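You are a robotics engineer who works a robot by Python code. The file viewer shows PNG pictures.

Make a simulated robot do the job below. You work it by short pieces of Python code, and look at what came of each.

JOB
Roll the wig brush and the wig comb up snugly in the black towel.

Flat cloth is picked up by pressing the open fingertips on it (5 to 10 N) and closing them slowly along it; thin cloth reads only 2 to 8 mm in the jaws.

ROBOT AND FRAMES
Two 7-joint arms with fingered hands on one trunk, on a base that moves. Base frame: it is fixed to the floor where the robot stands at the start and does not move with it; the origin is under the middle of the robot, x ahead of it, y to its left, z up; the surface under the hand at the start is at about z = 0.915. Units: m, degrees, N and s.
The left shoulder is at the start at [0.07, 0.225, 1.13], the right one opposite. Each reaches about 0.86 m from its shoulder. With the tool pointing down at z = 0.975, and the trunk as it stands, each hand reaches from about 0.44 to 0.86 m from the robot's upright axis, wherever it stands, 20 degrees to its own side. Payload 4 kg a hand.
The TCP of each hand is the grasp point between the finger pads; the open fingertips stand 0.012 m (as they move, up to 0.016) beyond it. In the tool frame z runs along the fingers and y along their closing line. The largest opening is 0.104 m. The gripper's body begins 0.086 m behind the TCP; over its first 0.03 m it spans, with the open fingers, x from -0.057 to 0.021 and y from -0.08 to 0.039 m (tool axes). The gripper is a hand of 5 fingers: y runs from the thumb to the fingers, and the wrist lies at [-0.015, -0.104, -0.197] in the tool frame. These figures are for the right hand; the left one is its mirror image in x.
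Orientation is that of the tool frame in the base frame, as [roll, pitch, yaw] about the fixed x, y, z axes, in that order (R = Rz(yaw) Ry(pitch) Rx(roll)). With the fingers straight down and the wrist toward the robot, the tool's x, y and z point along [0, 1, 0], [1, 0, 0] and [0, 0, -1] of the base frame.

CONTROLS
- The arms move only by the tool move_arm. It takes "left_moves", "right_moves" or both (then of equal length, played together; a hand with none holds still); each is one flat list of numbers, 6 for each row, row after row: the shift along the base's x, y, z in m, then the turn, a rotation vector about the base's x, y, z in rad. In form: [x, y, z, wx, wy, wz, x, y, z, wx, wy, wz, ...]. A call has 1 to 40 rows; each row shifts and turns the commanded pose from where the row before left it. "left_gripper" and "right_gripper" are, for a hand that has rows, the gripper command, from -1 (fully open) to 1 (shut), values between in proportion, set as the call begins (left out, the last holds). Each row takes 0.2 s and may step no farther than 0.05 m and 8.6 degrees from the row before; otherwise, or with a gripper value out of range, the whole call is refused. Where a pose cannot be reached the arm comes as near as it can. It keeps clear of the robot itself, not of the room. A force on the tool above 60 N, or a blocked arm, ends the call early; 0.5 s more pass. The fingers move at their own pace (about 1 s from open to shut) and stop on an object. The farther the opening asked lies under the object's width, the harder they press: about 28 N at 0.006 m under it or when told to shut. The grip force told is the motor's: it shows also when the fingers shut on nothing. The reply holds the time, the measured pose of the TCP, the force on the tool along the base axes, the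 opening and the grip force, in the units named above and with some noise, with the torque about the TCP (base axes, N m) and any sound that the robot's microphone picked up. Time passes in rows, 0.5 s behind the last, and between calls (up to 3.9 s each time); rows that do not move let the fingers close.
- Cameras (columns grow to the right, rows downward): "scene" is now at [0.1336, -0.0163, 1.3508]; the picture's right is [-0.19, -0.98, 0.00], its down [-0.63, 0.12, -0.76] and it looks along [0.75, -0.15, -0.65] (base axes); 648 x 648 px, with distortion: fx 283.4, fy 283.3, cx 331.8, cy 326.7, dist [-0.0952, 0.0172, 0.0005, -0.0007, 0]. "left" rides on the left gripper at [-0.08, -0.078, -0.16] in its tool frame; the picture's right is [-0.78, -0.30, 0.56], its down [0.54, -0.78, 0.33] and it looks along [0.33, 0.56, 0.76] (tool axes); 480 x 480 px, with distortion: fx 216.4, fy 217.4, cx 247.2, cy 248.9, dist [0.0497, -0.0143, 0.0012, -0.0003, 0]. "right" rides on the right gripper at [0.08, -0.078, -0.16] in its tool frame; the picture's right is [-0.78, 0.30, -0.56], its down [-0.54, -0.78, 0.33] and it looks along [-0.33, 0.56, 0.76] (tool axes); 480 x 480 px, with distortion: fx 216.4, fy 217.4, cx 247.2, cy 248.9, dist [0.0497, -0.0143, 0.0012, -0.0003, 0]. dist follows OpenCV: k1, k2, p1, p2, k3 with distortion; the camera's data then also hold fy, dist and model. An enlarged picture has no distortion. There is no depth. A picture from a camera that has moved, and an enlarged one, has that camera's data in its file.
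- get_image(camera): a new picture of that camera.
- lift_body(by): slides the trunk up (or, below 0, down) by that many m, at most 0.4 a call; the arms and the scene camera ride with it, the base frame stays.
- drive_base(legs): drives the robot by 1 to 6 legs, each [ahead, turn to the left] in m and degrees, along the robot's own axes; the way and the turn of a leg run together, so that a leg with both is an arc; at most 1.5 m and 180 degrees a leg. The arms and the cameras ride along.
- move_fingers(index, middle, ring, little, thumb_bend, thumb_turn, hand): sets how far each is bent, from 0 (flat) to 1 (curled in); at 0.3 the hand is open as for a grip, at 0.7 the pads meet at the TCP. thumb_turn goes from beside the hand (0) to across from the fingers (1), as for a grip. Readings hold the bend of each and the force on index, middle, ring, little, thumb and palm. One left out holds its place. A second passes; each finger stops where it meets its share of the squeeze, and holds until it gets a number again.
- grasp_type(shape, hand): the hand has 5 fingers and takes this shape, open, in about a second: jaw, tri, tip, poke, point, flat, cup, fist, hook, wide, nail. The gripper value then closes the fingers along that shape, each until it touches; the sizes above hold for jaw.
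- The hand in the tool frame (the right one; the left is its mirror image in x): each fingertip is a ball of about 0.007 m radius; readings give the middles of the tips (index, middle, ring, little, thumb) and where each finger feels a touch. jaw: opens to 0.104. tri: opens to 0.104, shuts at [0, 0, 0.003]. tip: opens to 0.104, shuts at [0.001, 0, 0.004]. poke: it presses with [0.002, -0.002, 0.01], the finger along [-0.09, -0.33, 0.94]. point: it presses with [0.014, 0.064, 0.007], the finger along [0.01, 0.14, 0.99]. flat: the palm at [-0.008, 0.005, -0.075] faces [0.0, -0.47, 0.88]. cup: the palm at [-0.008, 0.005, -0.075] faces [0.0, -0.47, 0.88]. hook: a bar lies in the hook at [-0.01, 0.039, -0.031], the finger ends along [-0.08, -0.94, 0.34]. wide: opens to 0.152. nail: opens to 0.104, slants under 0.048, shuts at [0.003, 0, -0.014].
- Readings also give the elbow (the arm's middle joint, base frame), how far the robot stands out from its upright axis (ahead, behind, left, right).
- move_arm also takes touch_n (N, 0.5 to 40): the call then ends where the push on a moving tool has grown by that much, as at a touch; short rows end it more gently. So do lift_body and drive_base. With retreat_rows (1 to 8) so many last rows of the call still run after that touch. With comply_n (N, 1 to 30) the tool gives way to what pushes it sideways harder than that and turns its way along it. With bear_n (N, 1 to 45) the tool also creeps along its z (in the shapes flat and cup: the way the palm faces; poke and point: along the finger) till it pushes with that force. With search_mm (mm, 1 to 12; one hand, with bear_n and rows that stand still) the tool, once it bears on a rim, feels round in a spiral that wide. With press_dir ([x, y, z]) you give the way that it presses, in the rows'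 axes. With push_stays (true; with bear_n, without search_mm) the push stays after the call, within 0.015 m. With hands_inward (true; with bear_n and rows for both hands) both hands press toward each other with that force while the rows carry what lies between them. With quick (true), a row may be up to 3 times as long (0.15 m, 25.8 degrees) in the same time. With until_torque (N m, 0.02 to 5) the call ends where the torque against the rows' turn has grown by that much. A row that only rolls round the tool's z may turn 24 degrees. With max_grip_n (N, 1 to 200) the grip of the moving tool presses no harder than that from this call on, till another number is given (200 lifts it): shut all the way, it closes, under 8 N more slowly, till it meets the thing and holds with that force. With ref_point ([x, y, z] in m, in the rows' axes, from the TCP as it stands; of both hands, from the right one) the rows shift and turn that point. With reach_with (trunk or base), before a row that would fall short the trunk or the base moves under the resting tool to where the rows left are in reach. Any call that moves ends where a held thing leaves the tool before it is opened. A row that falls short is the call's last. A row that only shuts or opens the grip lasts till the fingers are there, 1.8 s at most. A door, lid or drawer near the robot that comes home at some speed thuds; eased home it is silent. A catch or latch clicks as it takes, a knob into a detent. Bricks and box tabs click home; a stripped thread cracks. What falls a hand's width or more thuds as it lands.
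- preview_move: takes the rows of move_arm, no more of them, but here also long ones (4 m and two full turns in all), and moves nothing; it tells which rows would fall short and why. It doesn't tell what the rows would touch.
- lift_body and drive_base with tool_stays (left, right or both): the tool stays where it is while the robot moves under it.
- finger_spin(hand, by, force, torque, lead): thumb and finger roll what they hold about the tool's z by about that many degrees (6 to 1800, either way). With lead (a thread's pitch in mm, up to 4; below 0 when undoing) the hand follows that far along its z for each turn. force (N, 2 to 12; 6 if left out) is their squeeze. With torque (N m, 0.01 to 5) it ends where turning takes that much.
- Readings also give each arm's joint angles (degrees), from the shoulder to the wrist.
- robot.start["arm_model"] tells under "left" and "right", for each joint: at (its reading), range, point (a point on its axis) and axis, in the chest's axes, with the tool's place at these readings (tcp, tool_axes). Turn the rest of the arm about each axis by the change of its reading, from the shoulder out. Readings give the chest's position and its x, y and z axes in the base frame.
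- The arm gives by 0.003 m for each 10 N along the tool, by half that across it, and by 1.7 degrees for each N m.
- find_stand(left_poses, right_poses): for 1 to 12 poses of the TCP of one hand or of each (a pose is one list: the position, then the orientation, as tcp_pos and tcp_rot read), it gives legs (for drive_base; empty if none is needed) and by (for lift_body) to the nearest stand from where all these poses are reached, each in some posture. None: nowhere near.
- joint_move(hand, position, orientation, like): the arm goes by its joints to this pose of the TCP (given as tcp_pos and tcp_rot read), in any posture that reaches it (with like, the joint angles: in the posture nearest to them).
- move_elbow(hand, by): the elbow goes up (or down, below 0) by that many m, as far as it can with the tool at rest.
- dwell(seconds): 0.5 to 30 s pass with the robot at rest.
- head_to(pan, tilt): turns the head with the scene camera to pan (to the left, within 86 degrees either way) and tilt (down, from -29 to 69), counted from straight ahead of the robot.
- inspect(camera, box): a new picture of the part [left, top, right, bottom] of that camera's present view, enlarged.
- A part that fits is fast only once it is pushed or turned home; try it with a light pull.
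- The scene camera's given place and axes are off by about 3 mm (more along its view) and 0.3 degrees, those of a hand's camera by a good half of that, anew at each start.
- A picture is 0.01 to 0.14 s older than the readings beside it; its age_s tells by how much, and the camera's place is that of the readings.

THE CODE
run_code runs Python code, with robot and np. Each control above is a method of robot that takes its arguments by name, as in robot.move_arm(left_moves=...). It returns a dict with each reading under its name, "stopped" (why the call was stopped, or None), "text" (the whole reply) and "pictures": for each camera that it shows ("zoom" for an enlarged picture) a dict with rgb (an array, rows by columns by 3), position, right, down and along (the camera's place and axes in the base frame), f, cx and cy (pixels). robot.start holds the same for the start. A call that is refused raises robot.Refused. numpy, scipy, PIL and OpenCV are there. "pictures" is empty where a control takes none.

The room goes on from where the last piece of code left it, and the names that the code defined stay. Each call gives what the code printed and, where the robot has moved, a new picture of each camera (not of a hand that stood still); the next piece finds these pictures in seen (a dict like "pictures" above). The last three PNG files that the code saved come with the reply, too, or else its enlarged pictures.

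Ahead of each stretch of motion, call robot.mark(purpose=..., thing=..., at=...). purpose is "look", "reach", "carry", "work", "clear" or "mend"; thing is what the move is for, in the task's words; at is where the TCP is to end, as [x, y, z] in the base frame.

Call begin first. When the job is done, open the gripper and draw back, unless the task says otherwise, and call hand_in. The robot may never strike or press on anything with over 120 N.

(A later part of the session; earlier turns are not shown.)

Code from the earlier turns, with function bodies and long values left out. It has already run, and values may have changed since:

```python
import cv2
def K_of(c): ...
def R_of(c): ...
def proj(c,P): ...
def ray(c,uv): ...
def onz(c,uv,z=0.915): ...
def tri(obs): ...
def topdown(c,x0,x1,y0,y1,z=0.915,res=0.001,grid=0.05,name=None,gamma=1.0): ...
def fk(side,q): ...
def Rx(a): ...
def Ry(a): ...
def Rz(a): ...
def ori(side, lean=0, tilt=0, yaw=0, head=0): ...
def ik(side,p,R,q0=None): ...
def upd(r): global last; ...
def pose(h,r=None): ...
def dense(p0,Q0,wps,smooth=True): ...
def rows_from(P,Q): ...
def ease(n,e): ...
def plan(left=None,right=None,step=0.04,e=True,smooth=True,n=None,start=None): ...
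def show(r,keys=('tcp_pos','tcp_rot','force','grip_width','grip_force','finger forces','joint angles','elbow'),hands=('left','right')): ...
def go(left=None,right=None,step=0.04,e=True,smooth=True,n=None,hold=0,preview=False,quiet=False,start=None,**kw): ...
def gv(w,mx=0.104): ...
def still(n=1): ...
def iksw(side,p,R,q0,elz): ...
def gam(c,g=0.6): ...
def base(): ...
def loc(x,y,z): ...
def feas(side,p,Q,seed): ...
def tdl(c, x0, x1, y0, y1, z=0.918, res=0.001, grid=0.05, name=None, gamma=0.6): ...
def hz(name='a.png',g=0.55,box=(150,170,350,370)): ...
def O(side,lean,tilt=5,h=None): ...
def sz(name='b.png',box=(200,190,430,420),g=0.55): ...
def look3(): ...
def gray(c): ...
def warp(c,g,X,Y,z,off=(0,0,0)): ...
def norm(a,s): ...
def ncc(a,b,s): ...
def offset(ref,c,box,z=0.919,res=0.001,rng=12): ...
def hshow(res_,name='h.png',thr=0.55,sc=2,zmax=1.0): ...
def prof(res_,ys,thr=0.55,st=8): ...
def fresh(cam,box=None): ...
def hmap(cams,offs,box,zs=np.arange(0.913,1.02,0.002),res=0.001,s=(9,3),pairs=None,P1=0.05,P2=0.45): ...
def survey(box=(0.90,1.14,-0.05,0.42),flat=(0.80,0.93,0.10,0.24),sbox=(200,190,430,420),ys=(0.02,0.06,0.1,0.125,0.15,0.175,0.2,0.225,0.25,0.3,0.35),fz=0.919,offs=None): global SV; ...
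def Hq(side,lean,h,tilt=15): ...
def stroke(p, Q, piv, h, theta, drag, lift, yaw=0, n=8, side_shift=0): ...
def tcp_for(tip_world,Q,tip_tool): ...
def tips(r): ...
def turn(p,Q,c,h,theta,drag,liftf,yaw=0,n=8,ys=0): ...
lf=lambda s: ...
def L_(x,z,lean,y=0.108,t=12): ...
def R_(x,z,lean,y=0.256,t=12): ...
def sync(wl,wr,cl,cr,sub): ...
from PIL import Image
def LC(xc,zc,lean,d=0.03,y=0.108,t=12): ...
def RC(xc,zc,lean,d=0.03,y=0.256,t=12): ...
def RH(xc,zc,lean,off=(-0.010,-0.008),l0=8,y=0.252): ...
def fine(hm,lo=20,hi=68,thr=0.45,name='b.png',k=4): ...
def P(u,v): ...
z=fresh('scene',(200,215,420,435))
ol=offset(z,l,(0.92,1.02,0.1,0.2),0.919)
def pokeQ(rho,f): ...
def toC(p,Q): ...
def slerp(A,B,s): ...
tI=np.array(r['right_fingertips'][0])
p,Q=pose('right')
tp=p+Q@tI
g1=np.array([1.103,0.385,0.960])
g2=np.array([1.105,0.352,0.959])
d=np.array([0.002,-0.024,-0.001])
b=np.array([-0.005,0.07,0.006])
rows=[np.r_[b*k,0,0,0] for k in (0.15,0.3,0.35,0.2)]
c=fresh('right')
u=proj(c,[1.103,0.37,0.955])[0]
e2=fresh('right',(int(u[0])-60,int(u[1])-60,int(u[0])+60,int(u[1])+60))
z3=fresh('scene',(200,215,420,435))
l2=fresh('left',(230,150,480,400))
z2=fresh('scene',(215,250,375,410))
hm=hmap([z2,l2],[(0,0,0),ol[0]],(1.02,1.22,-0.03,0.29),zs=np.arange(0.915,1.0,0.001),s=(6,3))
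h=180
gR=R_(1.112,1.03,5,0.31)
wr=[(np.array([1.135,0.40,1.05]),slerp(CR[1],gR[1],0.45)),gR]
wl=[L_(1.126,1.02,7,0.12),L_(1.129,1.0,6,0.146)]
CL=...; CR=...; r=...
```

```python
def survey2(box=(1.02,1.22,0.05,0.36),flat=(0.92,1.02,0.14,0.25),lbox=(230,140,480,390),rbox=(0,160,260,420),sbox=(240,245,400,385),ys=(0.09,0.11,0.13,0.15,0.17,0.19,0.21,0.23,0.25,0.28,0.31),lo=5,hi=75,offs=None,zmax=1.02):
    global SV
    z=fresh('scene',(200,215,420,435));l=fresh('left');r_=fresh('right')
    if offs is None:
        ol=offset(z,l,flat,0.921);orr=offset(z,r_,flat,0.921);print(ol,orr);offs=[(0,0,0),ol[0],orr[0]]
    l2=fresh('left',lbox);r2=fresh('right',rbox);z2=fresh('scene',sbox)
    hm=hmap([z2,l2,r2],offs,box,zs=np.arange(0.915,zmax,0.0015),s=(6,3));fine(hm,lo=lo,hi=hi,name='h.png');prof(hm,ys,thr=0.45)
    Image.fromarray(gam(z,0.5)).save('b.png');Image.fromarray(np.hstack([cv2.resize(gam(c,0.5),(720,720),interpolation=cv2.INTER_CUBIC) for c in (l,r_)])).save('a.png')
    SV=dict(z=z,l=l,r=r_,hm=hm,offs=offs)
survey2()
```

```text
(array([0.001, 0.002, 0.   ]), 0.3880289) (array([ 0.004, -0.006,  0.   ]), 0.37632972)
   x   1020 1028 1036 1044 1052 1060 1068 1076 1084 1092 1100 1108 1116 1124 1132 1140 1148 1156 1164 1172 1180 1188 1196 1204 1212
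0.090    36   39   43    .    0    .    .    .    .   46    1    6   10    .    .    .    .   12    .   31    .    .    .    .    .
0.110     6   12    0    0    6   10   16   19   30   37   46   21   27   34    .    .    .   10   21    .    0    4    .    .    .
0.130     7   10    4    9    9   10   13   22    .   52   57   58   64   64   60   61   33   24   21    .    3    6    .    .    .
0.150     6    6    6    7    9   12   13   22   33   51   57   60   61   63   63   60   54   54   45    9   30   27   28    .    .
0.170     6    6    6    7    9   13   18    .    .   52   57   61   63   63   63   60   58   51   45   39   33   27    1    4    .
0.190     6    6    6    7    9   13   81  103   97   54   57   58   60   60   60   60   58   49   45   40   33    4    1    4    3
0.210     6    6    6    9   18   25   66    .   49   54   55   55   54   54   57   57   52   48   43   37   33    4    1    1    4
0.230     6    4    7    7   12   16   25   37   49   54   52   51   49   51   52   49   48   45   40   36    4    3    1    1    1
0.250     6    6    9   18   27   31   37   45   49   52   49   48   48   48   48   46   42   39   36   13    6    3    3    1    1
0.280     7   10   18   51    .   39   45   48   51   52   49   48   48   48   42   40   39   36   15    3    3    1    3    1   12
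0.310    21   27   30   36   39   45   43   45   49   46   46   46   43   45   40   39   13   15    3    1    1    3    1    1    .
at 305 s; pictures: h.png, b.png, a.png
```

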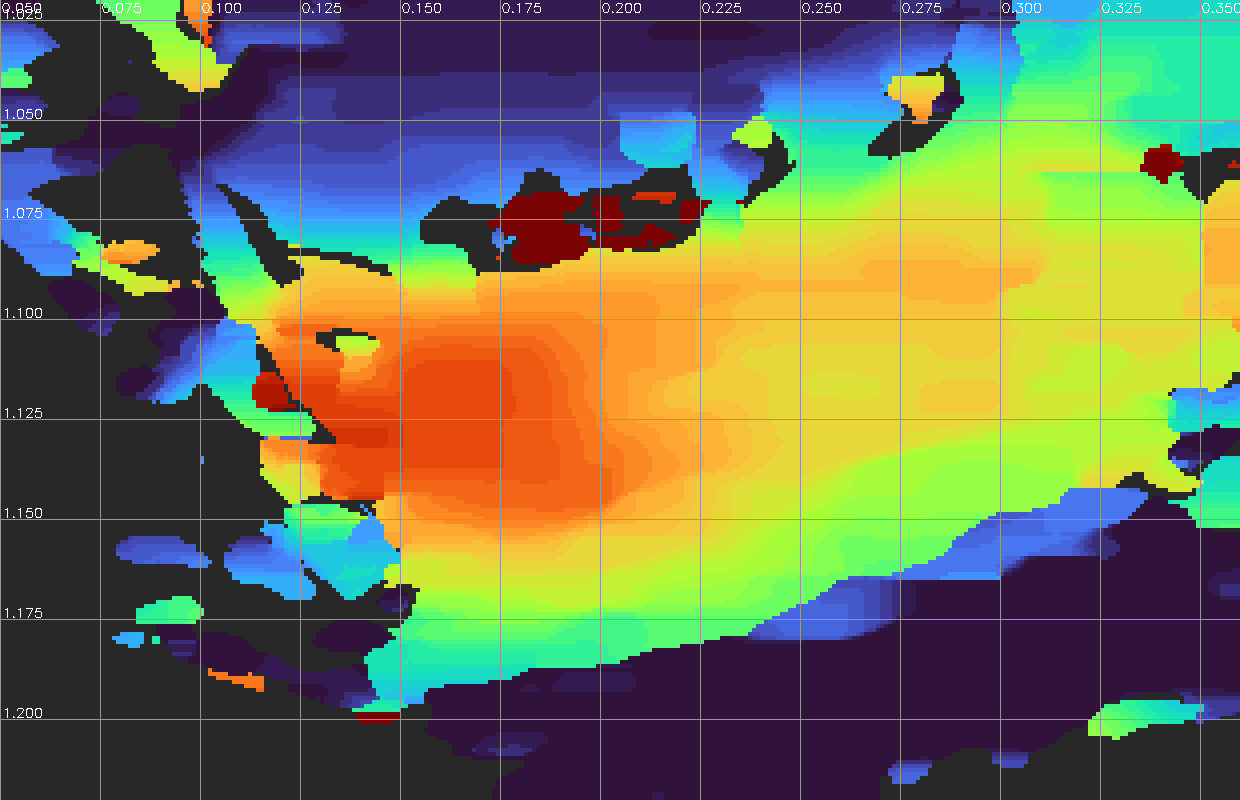

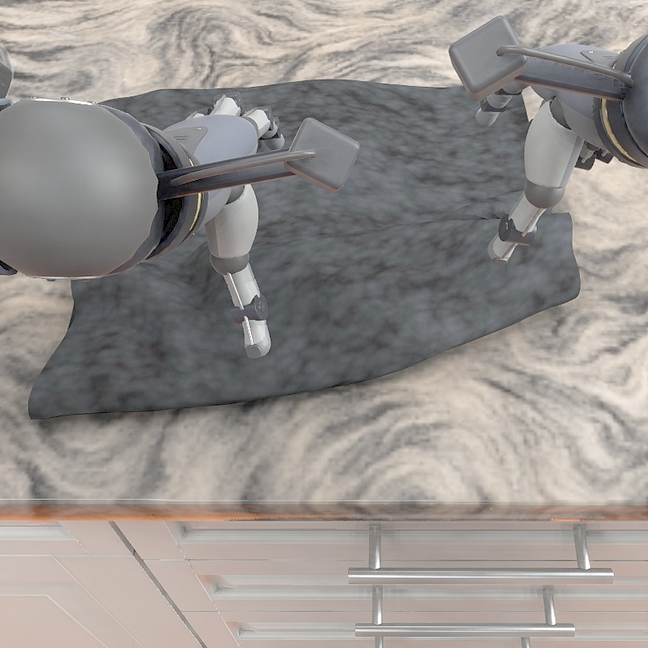

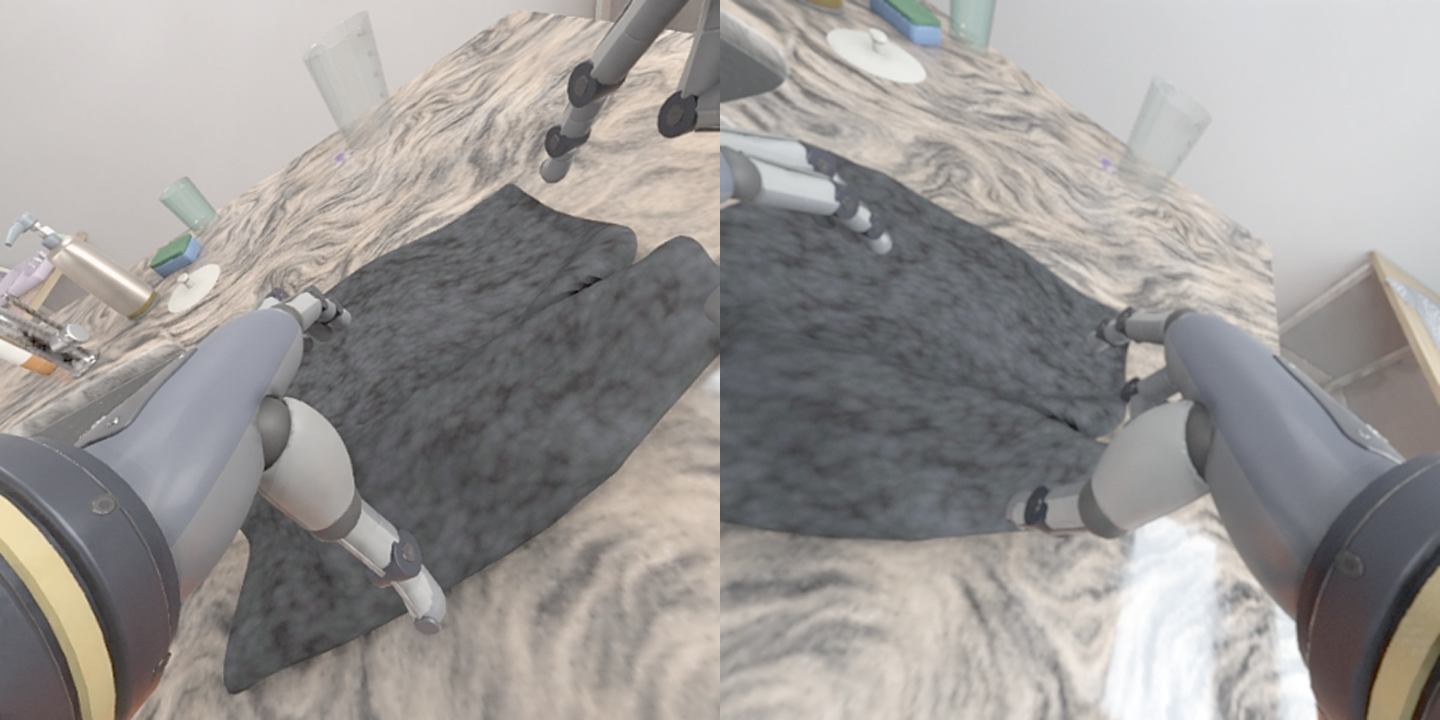

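```python
yl=0.154
w1=L_(1.141,0.965,4,yl-0.002);w2=L_(1.141,0.930,2,yl)
robot.mark(purpose='reach',thing='towel roll (at the brush head)',at=[1.127,yl,0.930])
r=go(left=[w1,w2],start={'left':CL},step=0.02,left_gripper=gv(0.132,0.152),quiet=True);CL=w2;show(r,hands=('left',));tips(r)
if not r['stopped']:
    w3=L_(1.125,0.931,2,yl)
    r=go(left=[w3],start={'left':CL},n=4,e=False,hold=8,left_gripper=gv(0.04,0.152),max_grip_n=16);CL=w3;tips(r);print(r['left_fingertips'])
    survey2(offs=SV['offs'],hi=90)
```

```text
t 306.2 stopped: None
left {'tcp_pos': [1.1407, 0.1554, 0.9321], 'tcp_rot': [178.1, 11.9, -90.3], 'force': [0.3, -0.2, 0.0], 'grip_width': 0.1323, 'grip_force': 0.0, 'finger forces': [0.0, 0.1, 0.1, 0.0, 0.0, 0.0], 'joint angles': [83.6, 41.5, -102.4, 128.5, 34.7, -73.7, 104.6], 'elbow': [1.2663, -0.2042, 1.1762]}
  > left joints allow a turn about the tool's z of: [70.0, -90.0]
left tips [[1.071, 0.16, 0.941], [1.07, 0.143, 0.936], [1.069, 0.127, 0.937], [1.073, 0.107, 0.953], [1.213, 0.155, 0.935]]
right tips [[1.05, 0.297, 1.039], [1.125, 0.333, 1.084], [1.127, 0.349, 1.086], [1.128, 0.361, 1.088], [1.16, 0.296, 1.027]]
t 308.9 stopped: None
left {'tcp_pos': [1.1247, 0.155, 0.9334], 'tcp_rot': [178.1, 11.9, -90.3], 'force': [0.3, 0.5, 0.3], 'grip_width': 0.0626, 'grip_force': 15.4, 'finger forces': [0.0, 0.0, 0.1, 0.1, 0.1, 0.0], 'joint angles': [84.0, 41.2, -101.6, 125.6, 36.2, -71.8, 102.4], 'elbow': [1.2647, -0.2048, 1.1773]}
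  > left joints allow a turn about the tool's z of: [60.0, -90.0]
left tips [[1.085, 0.162, 0.933], [1.088, 0.145, 0.928], [1.091, 0.126, 0.928], [1.093, 0.111, 0.937], [1.166, 0.156, 0.929]]
right tips [[1.05, 0.297, 1.039], [1.125, 0.333, 1.083], [1.127, 0.349, 1.086], [1.128, 0.361, 1.088], [1.16, 0.296, 1.027]]
[[-0.0063, 0.0394, 0.0035], [0.011, 0.0364, 0.004], [0.0292, 0.0333, 0.0005], [0.0422, 0.0316, -0.0119], [0.0002, -0.0418, 0.0031]]
   x   1020 1028 1036 1044 1052 1060 1068 1076 1084 1092 1100 1108 1116 1124 1132 1140 1148 1156 1164 1172 1180 1188 1196 1204 1212
0.090    28   33    .    .    .    .   42   48    0    6   12   19    .    0    .    .    .    .    .    .    .    .    .    .    .
0.110     .    .    .   19    .   48   88   91   91   97  102    .    .   36   10    0    4    .    .    .    .    .    .    .    .
0.130     0   79    .    .   31   40   33   30  100  102    .   97   99   25   19   15    0    6    0    .    4    .    .    .    .
0.150     .    0    3    0    .    .   21    9   19   24   30   37    .    .    .   25   19    .   28    7    3    0    .    .    .
0.170     1    3    4    .   15    .    .   64   52   34   58   64   69   75   73   72   63   54   46    6    1    1    1    1    .
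0.190     3    3    3    6   34   34    .   58   60   54   58   64   69   72   73   72   61   52   37   10    3    1    1    1    1
0.210     3    3    3    6    7    3   79   93   13    7   58   63   66   72   73   67   57   46   37    9    3    1    1    1    3
0.230     1    3    3    6   18   25   28   67   34   52   58   63   66   72   73   66   55   46   39    6    3    1    1    1    1
0.250     1    3    9   16   24   31   72   75   49   54   58   64   70   73   73   67   55   45    1    1    1    1    1    1    1
0.280     7    4   18   13    .   36   43   46   54   58   61   64   69   70   63   52   15   15    1    1    0    0    0    0   12
0.310     0    1   28   33   37   45   45   48   54   61   54   58   63   69   51   52   18    0    0    0    0    0    0    0    .
at 309 s; pictures: scene, left, h.png, b.png, a.png
```

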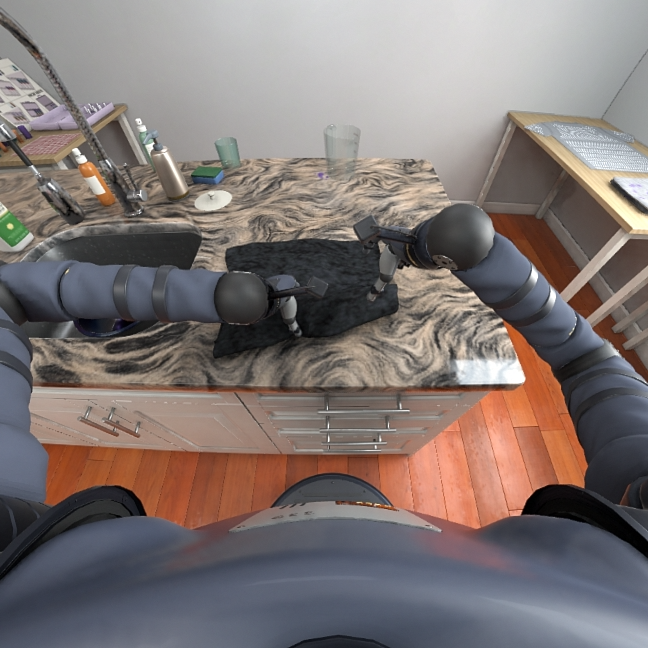

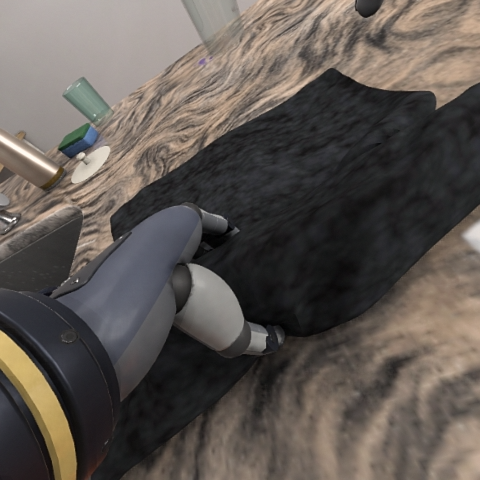

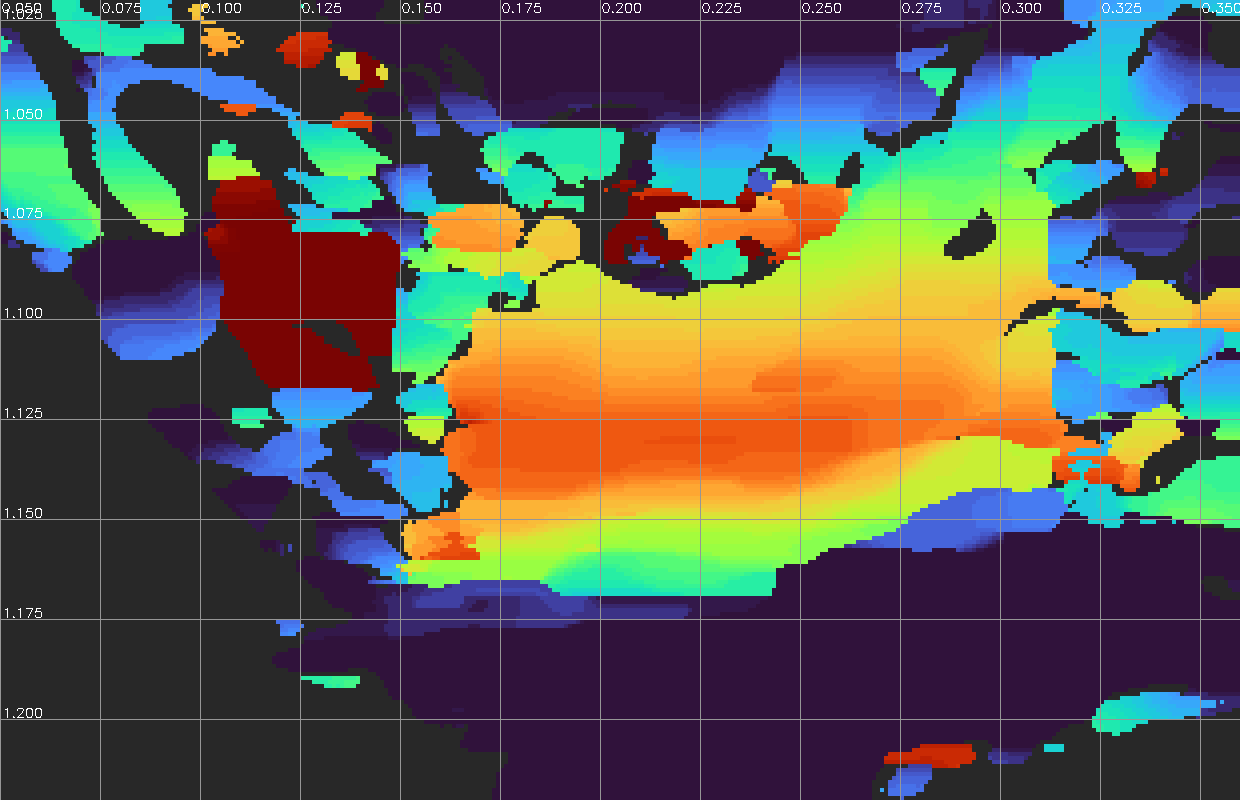

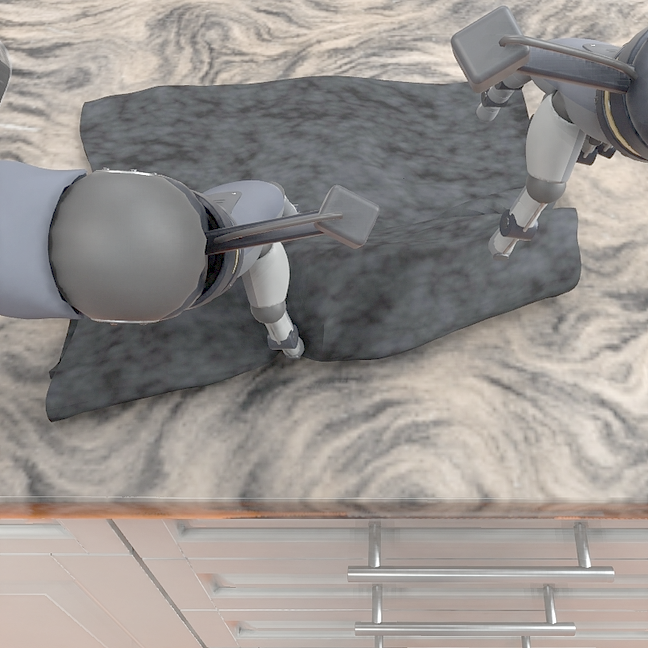

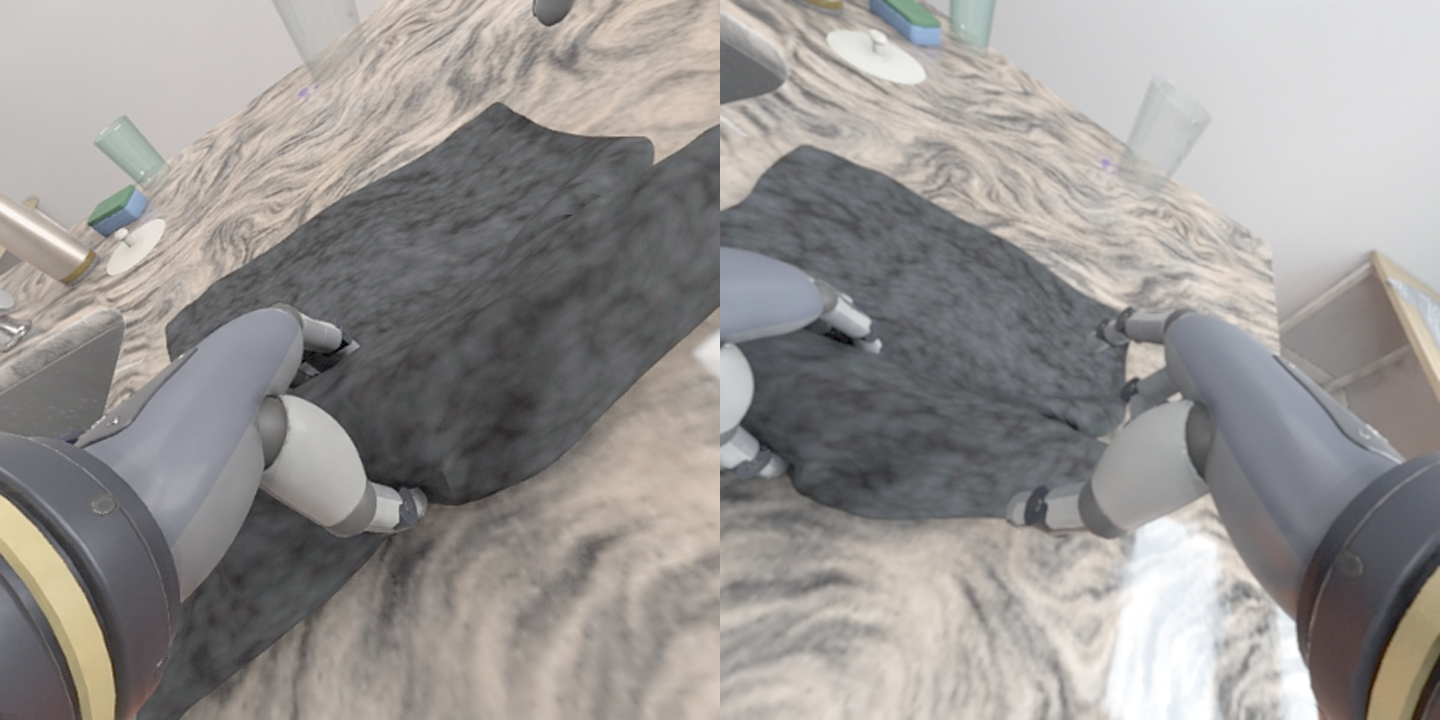

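```python
robot.mark(purpose='reach',thing='towel roll (at the brush neck)',at=[1.115,0.225,0.97])
r=upd(robot.grasp_type(shape='jaw',hand='right'))
r=upd(robot.move_elbow(hand='right',by=0.15));show(r,hands=('right',));CR=pose('right')
def LF(xt,zt,lean,y=yl): return L_(xt,zt,lean,y)
wl=[LF(1.124,0.938,-8),LF(1.124,0.950,-26),LF(1.126,0.963,-46),LF(1.129,0.974,-66),LF(1.131,0.981,-82),LF(1.132,0.982,-86)]
wr=[R_(1.112,1.03,5,0.31),R_(1.112,1.03,5,0.31),R_(1.112,1.03,6,0.30),R_(1.113,1.035,7,0.27),R_(1.114,1.038,8,0.245),R_(1.114,1.038,8,0.24)]
a=sync(wl,wr,CL,CR,[2,3,3,3,3,2])
t=robot.preview_move(**a)['text'];print(t)
if 'every row' in t:
    robot.mark(purpose='work',thing='black towel with wig brush and wig comb (roll on)',at=[float(v) for v in wl[-1][0]])
    r=upd(robot.move_arm(**a,left_gripper=gv(0.05,0.152)));CL=wl[-1];CR=wr[-1];show(r);tips(r);print(r['left_fingertips'])
    survey2(offs=SV['offs'],hi=110,zmax=1.04,lbox=(200,100,480,380),rbox=(40,180,300,440))
```

```text
t 311.3 stopped: None
right {'tcp_pos': [1.113, 0.3103, 1.0308], 'tcp_rot': [174.8, -11.9, -88.7], 'force': [-0.1, 0.2, 0.4], 'grip_width': 0.0985, 'grip_force': 0.0, 'finger forces': [0.1, 0.0, 0.0, 0.0, 0.0, 0.1], 'joint angles': [84.4, 45.1, -84.1, 126.7, -132.1, 76.1, -93.8], 'elbow': [1.311, 0.6673, 1.1913]}
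every row is in reach
left fingertips at the last pose, as now bent (base frame): [[1.131, 0.161, 0.944], [1.134, 0.144, 0.946], [1.135, 0.127, 0.949], [1.126, 0.111, 0.951], [1.136, 0.156, 1.024]]
right fingertips at the last pose, as now bent (base frame): [[1.055, 0.235, 1.045], [1.054, 0.251, 1.041], [1.053, 0.268, 1.041], [1.061, 0.286, 1.054], [1.172, 0.241, 1.029]]
t 314.8 stopped: None
left {'tcp_pos': [1.1303, 0.1548, 0.9831], 'tcp_rot': [-94.2, 0.9, -78.1], 'force': [1.3, 0.2, -1.4], 'grip_width': 0.0569, 'grip_force': 15.6, 'finger forces': [0.0, 0.1, 0.0, 0.0, 0.1, 0.0], 'joint angles': [79.7, 14.3, -91.7, 46.9, 122.8, -112.4, 51.3], 'elbow': [1.2083, -0.06, 1.1577]}
right {'tcp_pos': [1.1136, 0.2403, 1.0376], 'tcp_rot': [172.0, -11.8, -88.6], 'force': [0.6, 0.0, 0.0], 'grip_width': 0.0985, 'grip_force': 0.1, 'finger forces': [0.0, 0.1, 0.0, 0.0, 0.1, 0.0], 'joint angles': [84.7, 31.5, -85.1, 123.8, -137.6, 83.6, -85.8], 'elbow': [1.2603, 0.6053, 1.19]}
  > left joints allow a turn about the tool's z of: [100.0, -10.0]
  > right joints allow a turn about the tool's z of: [290.0, -60.0]
left tips [[1.13, 0.162, 0.944], [1.133, 0.145, 0.955], [1.133, 0.128, 0.955], [1.125, 0.11, 0.952], [1.136, 0.156, 1.022]]
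right tips [[1.055, 0.234, 1.044], [1.055, 0.251, 1.039], [1.055, 0.268, 1.039], [1.062, 0.285, 1.052], [1.173, 0.24, 1.029]]
[[-0.007, 0.0388, 0.0037], [0.0107, 0.0276, 0.003], [0.0271, 0.0277, -0.0009], [0.0432, 0.0309, -0.0119], [-0.0011, -0.0388, 0.0029]]
   x   1020 1028 1036 1044 1052 1060 1068 1076 1084 1092 1100 1108 1116 1124 1132 1140 1148 1156 1164 1172 1180 1188 1196 1204 1212
0.090    27   31   91   97    .   88   94   97  102  105  106  109  102   96    .   46    4    .    4   10   84    .    .   73   73
0.110    94   99   97   91   85   90   91   96  100  103  105  106  108  102  102   94    7    4    1    4   40   48   72   79  108
0.130   100  102  106  102  103  103   93   96   99  102  105  106  108  106  102   90    .    1    1    3    4    4   72   76   70
0.150    91   97  103  106  121  120   87   96  103  111  117  112  100  103  102  102    9    4    3    4    3    3    4    4    3
0.170    85   87   97   97  100  117    7   88   94   99   99  103   99  103  106  106    6    4    4    4    3    4    3    4    4
0.190    97    .    1   93  100   57   55   87   91   94   99   99  102  102   99   94    1    4    7    1    1    1    1    3    3
0.210    24   94   88   97   99   43    .   43   43   94   96   97  100   99   99   90    1    3    4    3    1    1    3    3    4
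0.230    88   96  103    0   46   54   45   46   43   93   94   97   97   97   97   51   10    4    4    4    3    3    3    3    4
0.250    79  102  102   54  112    .   49   51   27   54   55   31   30   88   90   46   10    7    3    3    3    3    1    1   66
0.280    22   75   91   96   90   64   27   66   19   10   52   54   57    .   49   43   25   25    0    3    3    1    0   51   64
0.310     6  105  103  106  109    9   54   61   28   79   46    .   85   76   66   18   27   28   25    0    0    0    3   51   55
at 316 s; pictures: scene, right, left, h.png, b.png, a.png
```

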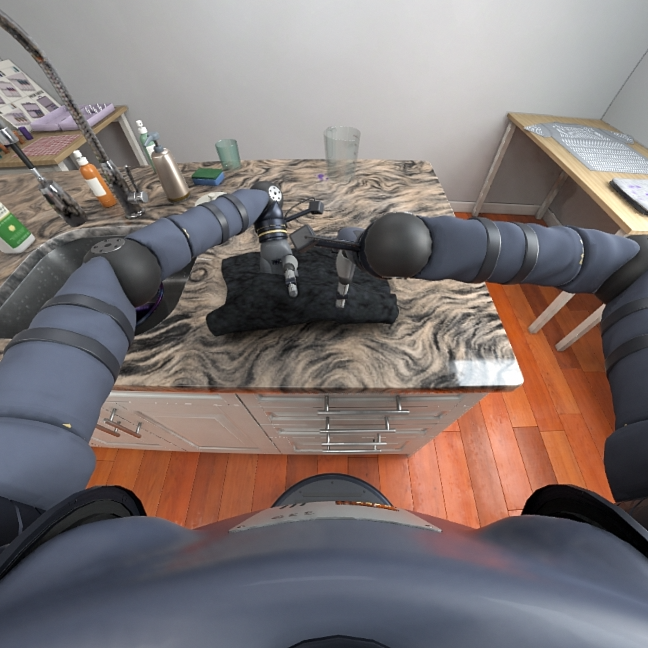

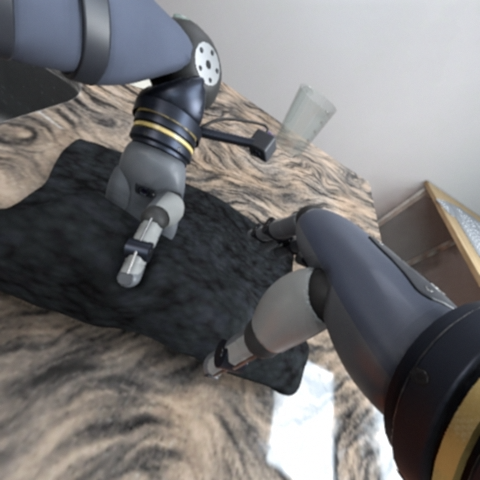

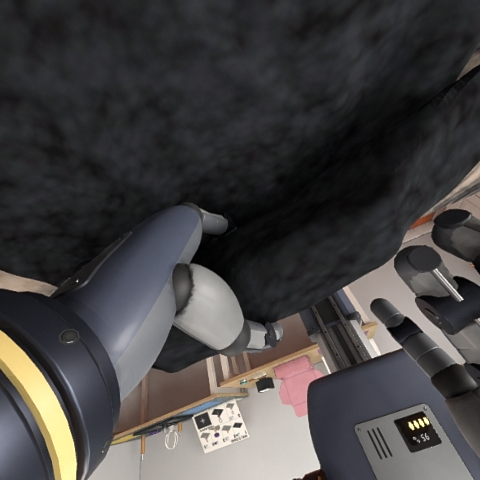

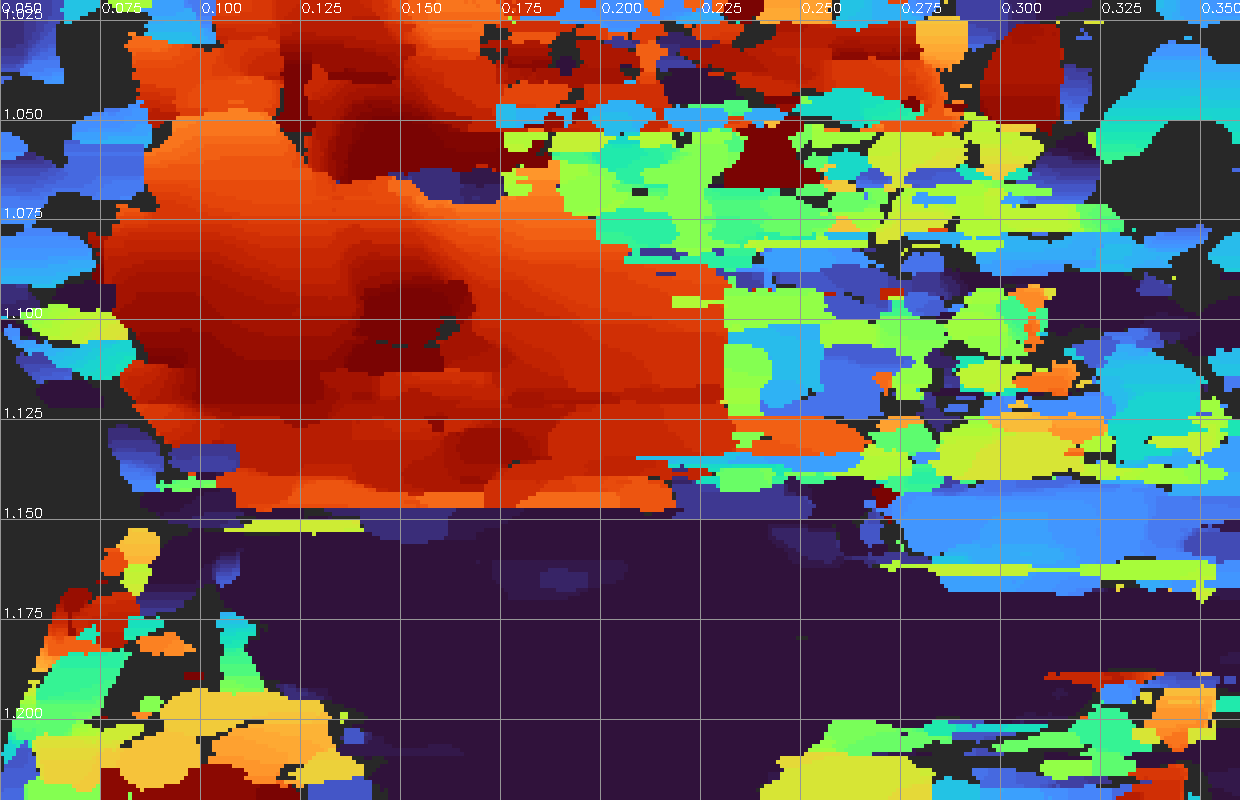

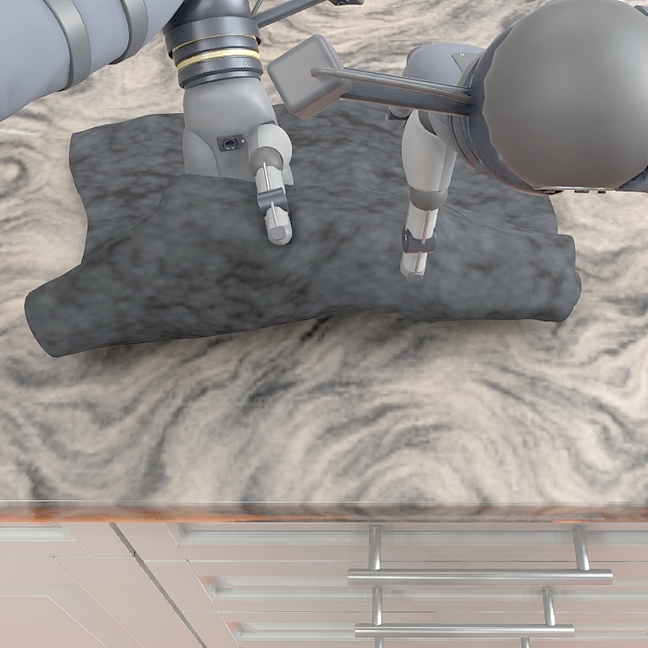

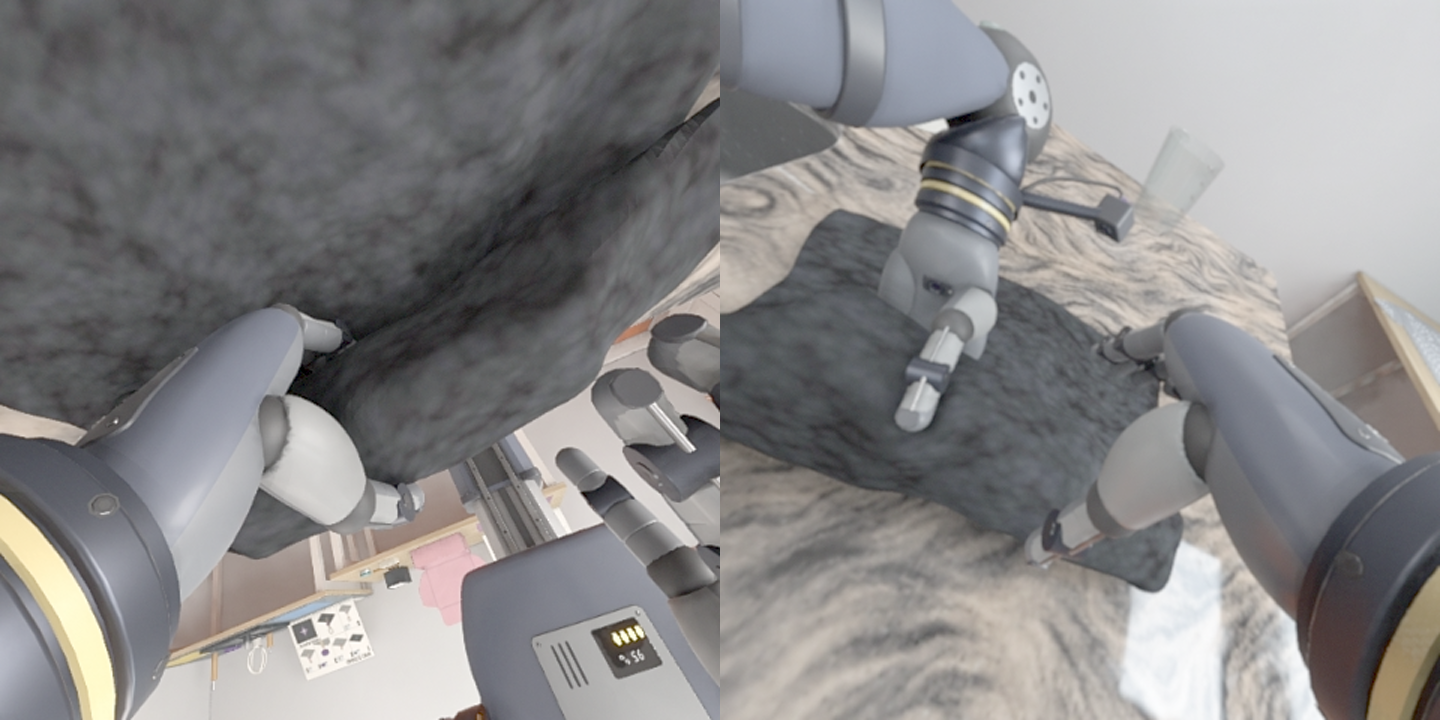

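```python
yr=0.217
w1=R_(1.112,1.01,8,0.222);w2=R_(1.112,0.977,8,yr);w3=R_(1.123,0.977,8,yr)
robot.mark(purpose='reach',thing='towel roll (at the brush neck)',at=[float(v) for v in w3[0]])
r=go(right=[w1,w2],start={'right':CR},step=0.018,quiet=True,right_gripper=-1);CR=w2;show(r)
if not r['stopped']:
    r=go(right=[w3],start={'right':CR},n=4,e=False,hold=6,right_gripper=gv(0.012),max_grip_n=20,quiet=True);CR=w3;show(r);tips(r);print(r['right_fingertips'],r['left_fingertips'])
    hz('a.png',0.5,box=(120,150,400,430));z=sz('b.png',box=(200,215,420,435),g=0.5)
```

```text
t 317.1 stopped: None
left {'tcp_pos': [1.132, 0.1556, 0.9832], 'tcp_rot': [-93.7, 0.7, -78.0], 'force': [-0.1, 0.3, -1.8], 'grip_width': 0.0569, 'grip_force': 16.0, 'finger forces': [0.0, 0.1, 0.0, 0.0, 0.0, 0.0], 'joint angles': [79.7, 14.1, -91.7, 46.5, 123.0, -112.9, 51.4], 'elbow': [1.2101, -0.059, 1.1534]}
right {'tcp_pos': [1.109, 0.2182, 0.9771], 'tcp_rot': [172.0, -11.8, -88.6], 'force': [0.8, 0.4, 0.1], 'grip_width': 0.0985, 'grip_force': 0.1, 'finger forces': [0.1, 0.0, 0.0, 0.0, 0.0, 0.1], 'joint angles': [78.7, 27.2, -90.7, 119.5, -147.2, 80.8, -82.3], 'elbow': [1.2562, 0.5856, 1.1575]}
  > right joints allow a turn about the tool's z of: [290.0, -60.0]
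t 319.8 stopped: None
left {'tcp_pos': [1.1316, 0.1544, 0.9822], 'tcp_rot': [-93.9, 0.5, -78.5], 'force': [1.8, -2.8, -4.4], 'grip_width': 0.0573, 'grip_force': 16.6, 'finger forces': [0.0, 0.5, 0.0, 0.0, 0.0, 2.5], 'joint angles': [79.7, 13.9, -91.9, 46.4, 122.7, -113.1, 51.0], 'elbow': [1.2097, -0.0599, 1.1557]}
right {'tcp_pos': [1.1204, 0.2184, 0.9797], 'tcp_rot': [172.0, -11.7, -88.6], 'force': [-2.6, 2.5, 4.7], 'grip_width': 0.0252, 'grip_force': 20.5, 'finger forces': [3.6, 0.0, 0.0, 0.0, 0.1, 0.0], 'joint angles': [78.9, 27.3, -90.5, 121.6, -146.9, 82.5, -81.3], 'elbow': [1.2567, 0.5807, 1.1562]}
  > right joints allow a turn about the tool's z of: [290.0, -60.0]
left tips [[1.132, 0.161, 0.94], [1.136, 0.143, 0.951], [1.136, 0.127, 0.953], [1.126, 0.11, 0.954], [1.137, 0.157, 1.02]]
   touch [None, [1.13, 0.144, 0.953], None, None, None]
right tips [[1.094, 0.213, 0.982], [1.097, 0.228, 0.975], [1.102, 0.244, 0.976], [1.102, 0.262, 0.986], [1.131, 0.217, 0.978]]
   touch [[1.094, 0.212, 0.993], None, None, None, None]
[[0.0053, 0.0269, 0.0023], [-0.0105, 0.0223, 0.006], [-0.0264, 0.0175, 0.0005], [-0.042, 0.0196, -0.0123], [0.0013, -0.0112, 0.0003]] [[-0.0065, 0.0419, 0.0044], [0.0126, 0.031, 0.0037], [0.0283, 0.0295, 0.0003], [0.0425, 0.0286, -0.0126], [-0.0014, -0.0379, 0.0029]]
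at 321 s; pictures: scene, right, a.png, b.png
```

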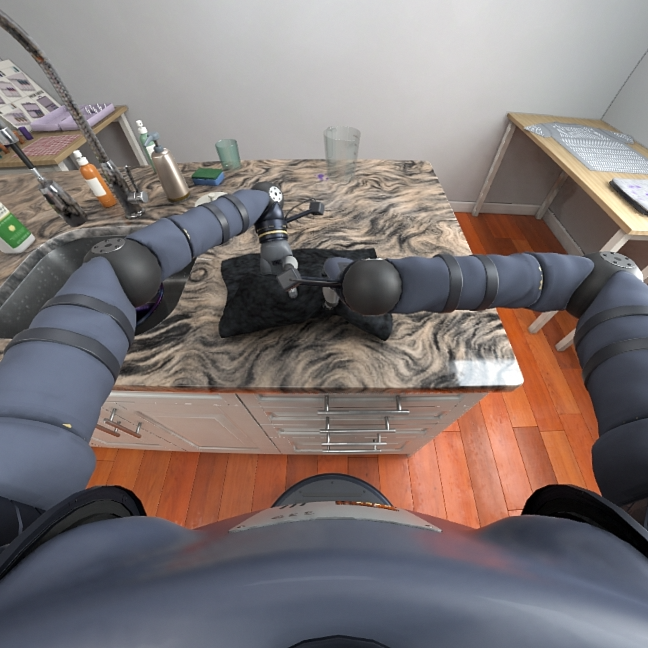

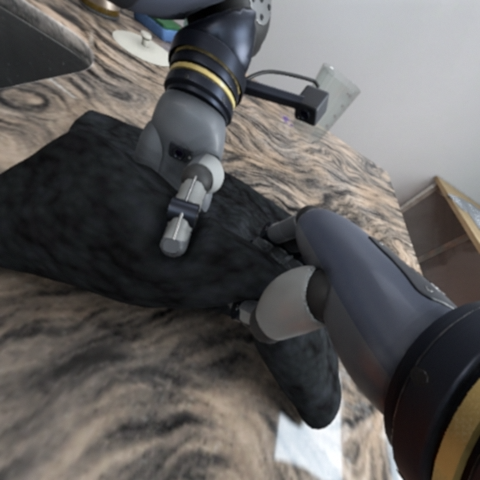

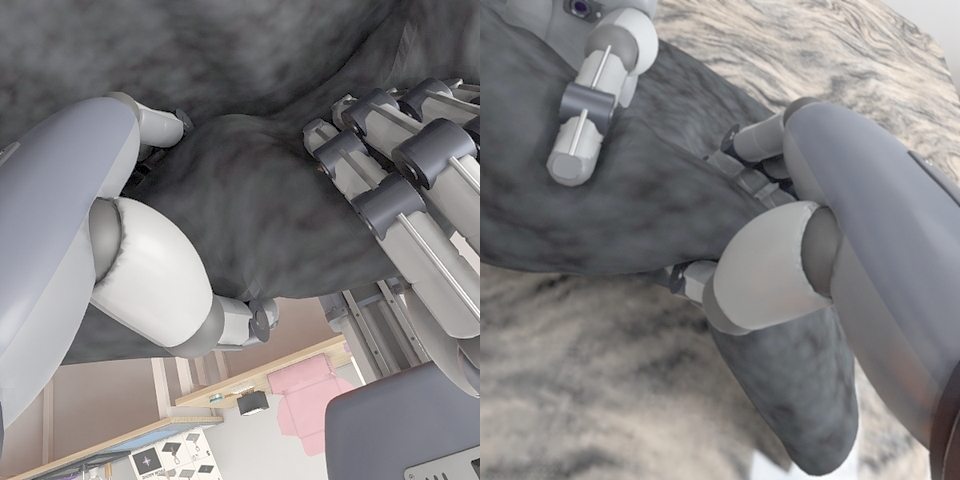

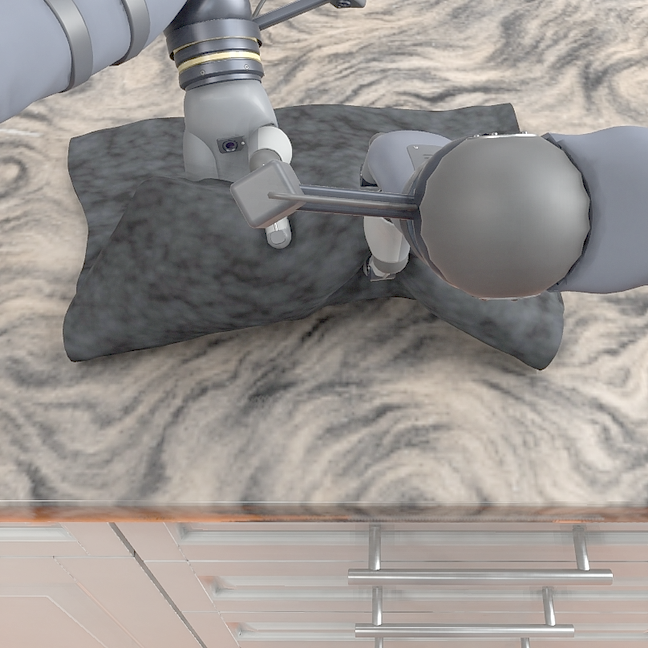

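```python
def RY(x,z,lean,yaw,y=yr,t=12): return (np.array([x,y,z]),ori('right',lean,t,yaw,h))
wl1=[L_(1.130,0.987,-85,yl),L_(1.072,0.987,-64,0.145)]
wr1=[RY(1.123,0.977,8,3),RY(1.128,0.977,0,12)]
wl2=[L_(1.045,1.005,-44,0.11,14),L_(1.07,1.04,-20,0.072,15),L_(1.11,1.035,2,0.09,13),L_(1.122,1.025,8,0.135)]
wr2=[RY(1.131,0.976,-12,12),RY(1.135,0.975,-38,12),RY(1.139,0.976,-64,12),RY(1.141,0.977,-80,12)]
a1=sync(wl1,wr1,CL,CR,[2,4]);a2=sync(wl2,wr2,wl1[-1],wr1[-1],[3,4,4,3])
t=robot.preview_move(left_moves=a1['left_moves']+a2['left_moves'],right_moves=a1['right_moves']+a2['right_moves'])['text'];print(t)
if 'every row' in t:
    robot.mark(purpose='work',thing='black towel with wig brush and wig comb (roll on)',at=[float(v) for v in wr2[-1][0]])
    r=upd(robot.move_arm(**a1,left_gripper=gv(0.085,0.152)));show(r);print(r['right_fingertips'])
    if not r['stopped']:
        CL,CR=wl1[-1],wr1[-1]
        r=upd(robot.move_arm(**a2,left_gripper=gv(0.125,0.152)));show(r);CL,CR=wl2[-1],wr2[-1]
    tips(r);print(r['right_fingertips'])
    survey2(offs=SV['offs'],hi=100,zmax=1.04,box=(1.02,1.22,0.02,0.33),lbox=(220,170,480,430),rbox=(0,100,280,380),sbox=(220,235,380,395))
```

```text
every row is in reach
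left fingertips at the last pose, as now bent (base frame): [[1.079, 0.142, 1.029], [1.088, 0.124, 1.024], [1.091, 0.108, 1.024], [1.094, 0.091, 1.033], [1.158, 0.136, 1.019]]
right fingertips at the last pose, as now bent (base frame): [[1.139, 0.207, 0.953], [1.145, 0.223, 0.953], [1.142, 0.241, 0.956], [1.133, 0.257, 0.952], [1.143, 0.22, 0.988]]
t 323.7 stopped: None
left {'tcp_pos': [1.0702, 0.1462, 0.9896], 'tcp_rot': [-115.4, 5.2, -79.5], 'force': [0.6, 0.0, -0.1], 'grip_width': 0.0856, 'grip_force': 0.1, 'finger forces': [0.0, 0.0, 0.0, 0.0, 0.0, 0.1], 'joint angles': [85.7, 16.4, -90.8, 49.6, 111.7, -101.5, 46.2], 'elbow': [1.2089, -0.0722, 1.189]}
right {'tcp_pos': [1.1275, 0.2163, 0.9782], 'tcp_rot': [-179.8, -12.1, -78.2], 'force': [-0.9, 0.5, -1.8], 'grip_width': 0.0189, 'grip_force': 8.9, 'finger forces': [0.0, 0.1, 0.1, 0.0, 0.0, 0.0], 'joint angles': [81.1, 30.6, -89.2, 117.9, -132.3, 70.8, -96.9], 'elbow': [1.2641, 0.6004, 1.1681]}
  > left joints allow a turn about the tool's z of: [80.0, -40.0]
  > right joints allow a turn about the tool's z of: [300.0, -50.0]
[[0.0059, 0.0224, 0.0028], [-0.0113, 0.0174, 0.0048], [-0.0273, 0.013, -0.0001], [-0.0417, 0.0161, -0.0117], [0.0026, -0.0132, 0.0021]]
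t 327.1 stopped: None
left {'tcp_pos': [1.1192, 0.1383, 1.0262], 'tcp_rot': [171.9, 12.0, -91.5], 'force': [0.6, -0.9, 0.4], 'grip_width': 0.1194, 'grip_force': 0.1, 'finger forces': [0.0, 0.0, 0.0, 0.0, 0.0, 0.0], 'joint angles': [93.1, 46.1, -96.1, 132.1, 42.9, -76.1, 99.2], 'elbow': [1.277, -0.2237, 1.2215]}
right {'tcp_pos': [1.1406, 0.2173, 0.9782], 'tcp_rot': [-97.4, -13.6, -100.3], 'force': [-0.2, -0.8, -1.3], 'grip_width': 0.0128, 'grip_force': 2.5, 'finger forces': [0.0, 0.0, 0.1, 0.0, 0.0, 0.1], 'joint angles': [75.9, 5.4, -81.7, 44.5, -63.0, 107.8, -134.0], 'elbow': [1.228, 0.4626, 1.1348]}
  > left joints allow a turn about the tool's z of: [50.0, -80.0]
  > right joints allow a turn about the tool's z of: [20.0, -50.0]
left tips [[1.052, 0.143, 1.038], [1.05, 0.127, 1.036], [1.05, 0.111, 1.036], [1.058, 0.091, 1.049], [1.189, 0.138, 1.02]]
right tips [[1.14, 0.207, 0.958], [1.147, 0.225, 0.964], [1.145, 0.24, 0.96], [1.134, 0.258, 0.958], [1.146, 0.218, 0.989]]
[[0.0055, 0.0219, 0.0038], [-0.0122, 0.0109, 0.006], [-0.0271, 0.0121, 0.0014], [-0.0422, 0.012, -0.012], [0.0012, -0.0116, 0.0033]]
   x   1020 1028 1036 1044 1052 1060 1068 1076 1084 1092 1100 1108 1116 1124 1132 1140 1148 1156 1164 1172 1180 1188 1196 1204 1212
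0.090     .   43   54   61   67   70   10   18   27   24   40   43   40   22   87   81    .    .   67   46    0    0    0   36   78
0.110    51   57   66   75   85   94    4   13   15    4   91   43    .   46   76   37   36   46   61   49   49    1    0   39   34
0.130    93   93  100  105  114  120  123   81   78   79   79   87   90   79   79   33   33   60   58   46   46    0    0    0   36
0.150    91   91  100  102  111  120  123   72   79   81   82   84   85   84   81   78   72   67   61   55   54    0    0    0    0
0.170    93   12   10  100   30  120  123   72   78   84   85   85   85   87   82   76   72   72   63   61   57    0    0    0    0
0.190    90    .  117   91   57  115  115   75   78   84   87   87   87   84   81   76   75   72   67   61   57    1    0    0    0
0.210     .   87   94   84   93  106  106  105   88   88   90   90   90   85   84   76   76   73   72   66   60    1    1    0    0
0.230   100  102  105  100  103  108  100  106  111  102  102   90   93   90   88   76   76   75   73   69   69   64    0    0    0
0.250    99  103  108  111  111  106  103  103  103  102  103   91   88   91   91   91   91   93   87   91   78   70   30    0    0
0.280    78   82    .    .   97   91   49   45   43   48   54   60    .   67   87   91   93   88   96   85   73   82   10   18    .
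0.310    39    .   12    .    .    7    7    9    .    .   87   33   45   51   52   16   15    .    9    .    .    .   82   82   81
at 330 s; pictures: scene, right, left, h.png, b.png, a.png
```

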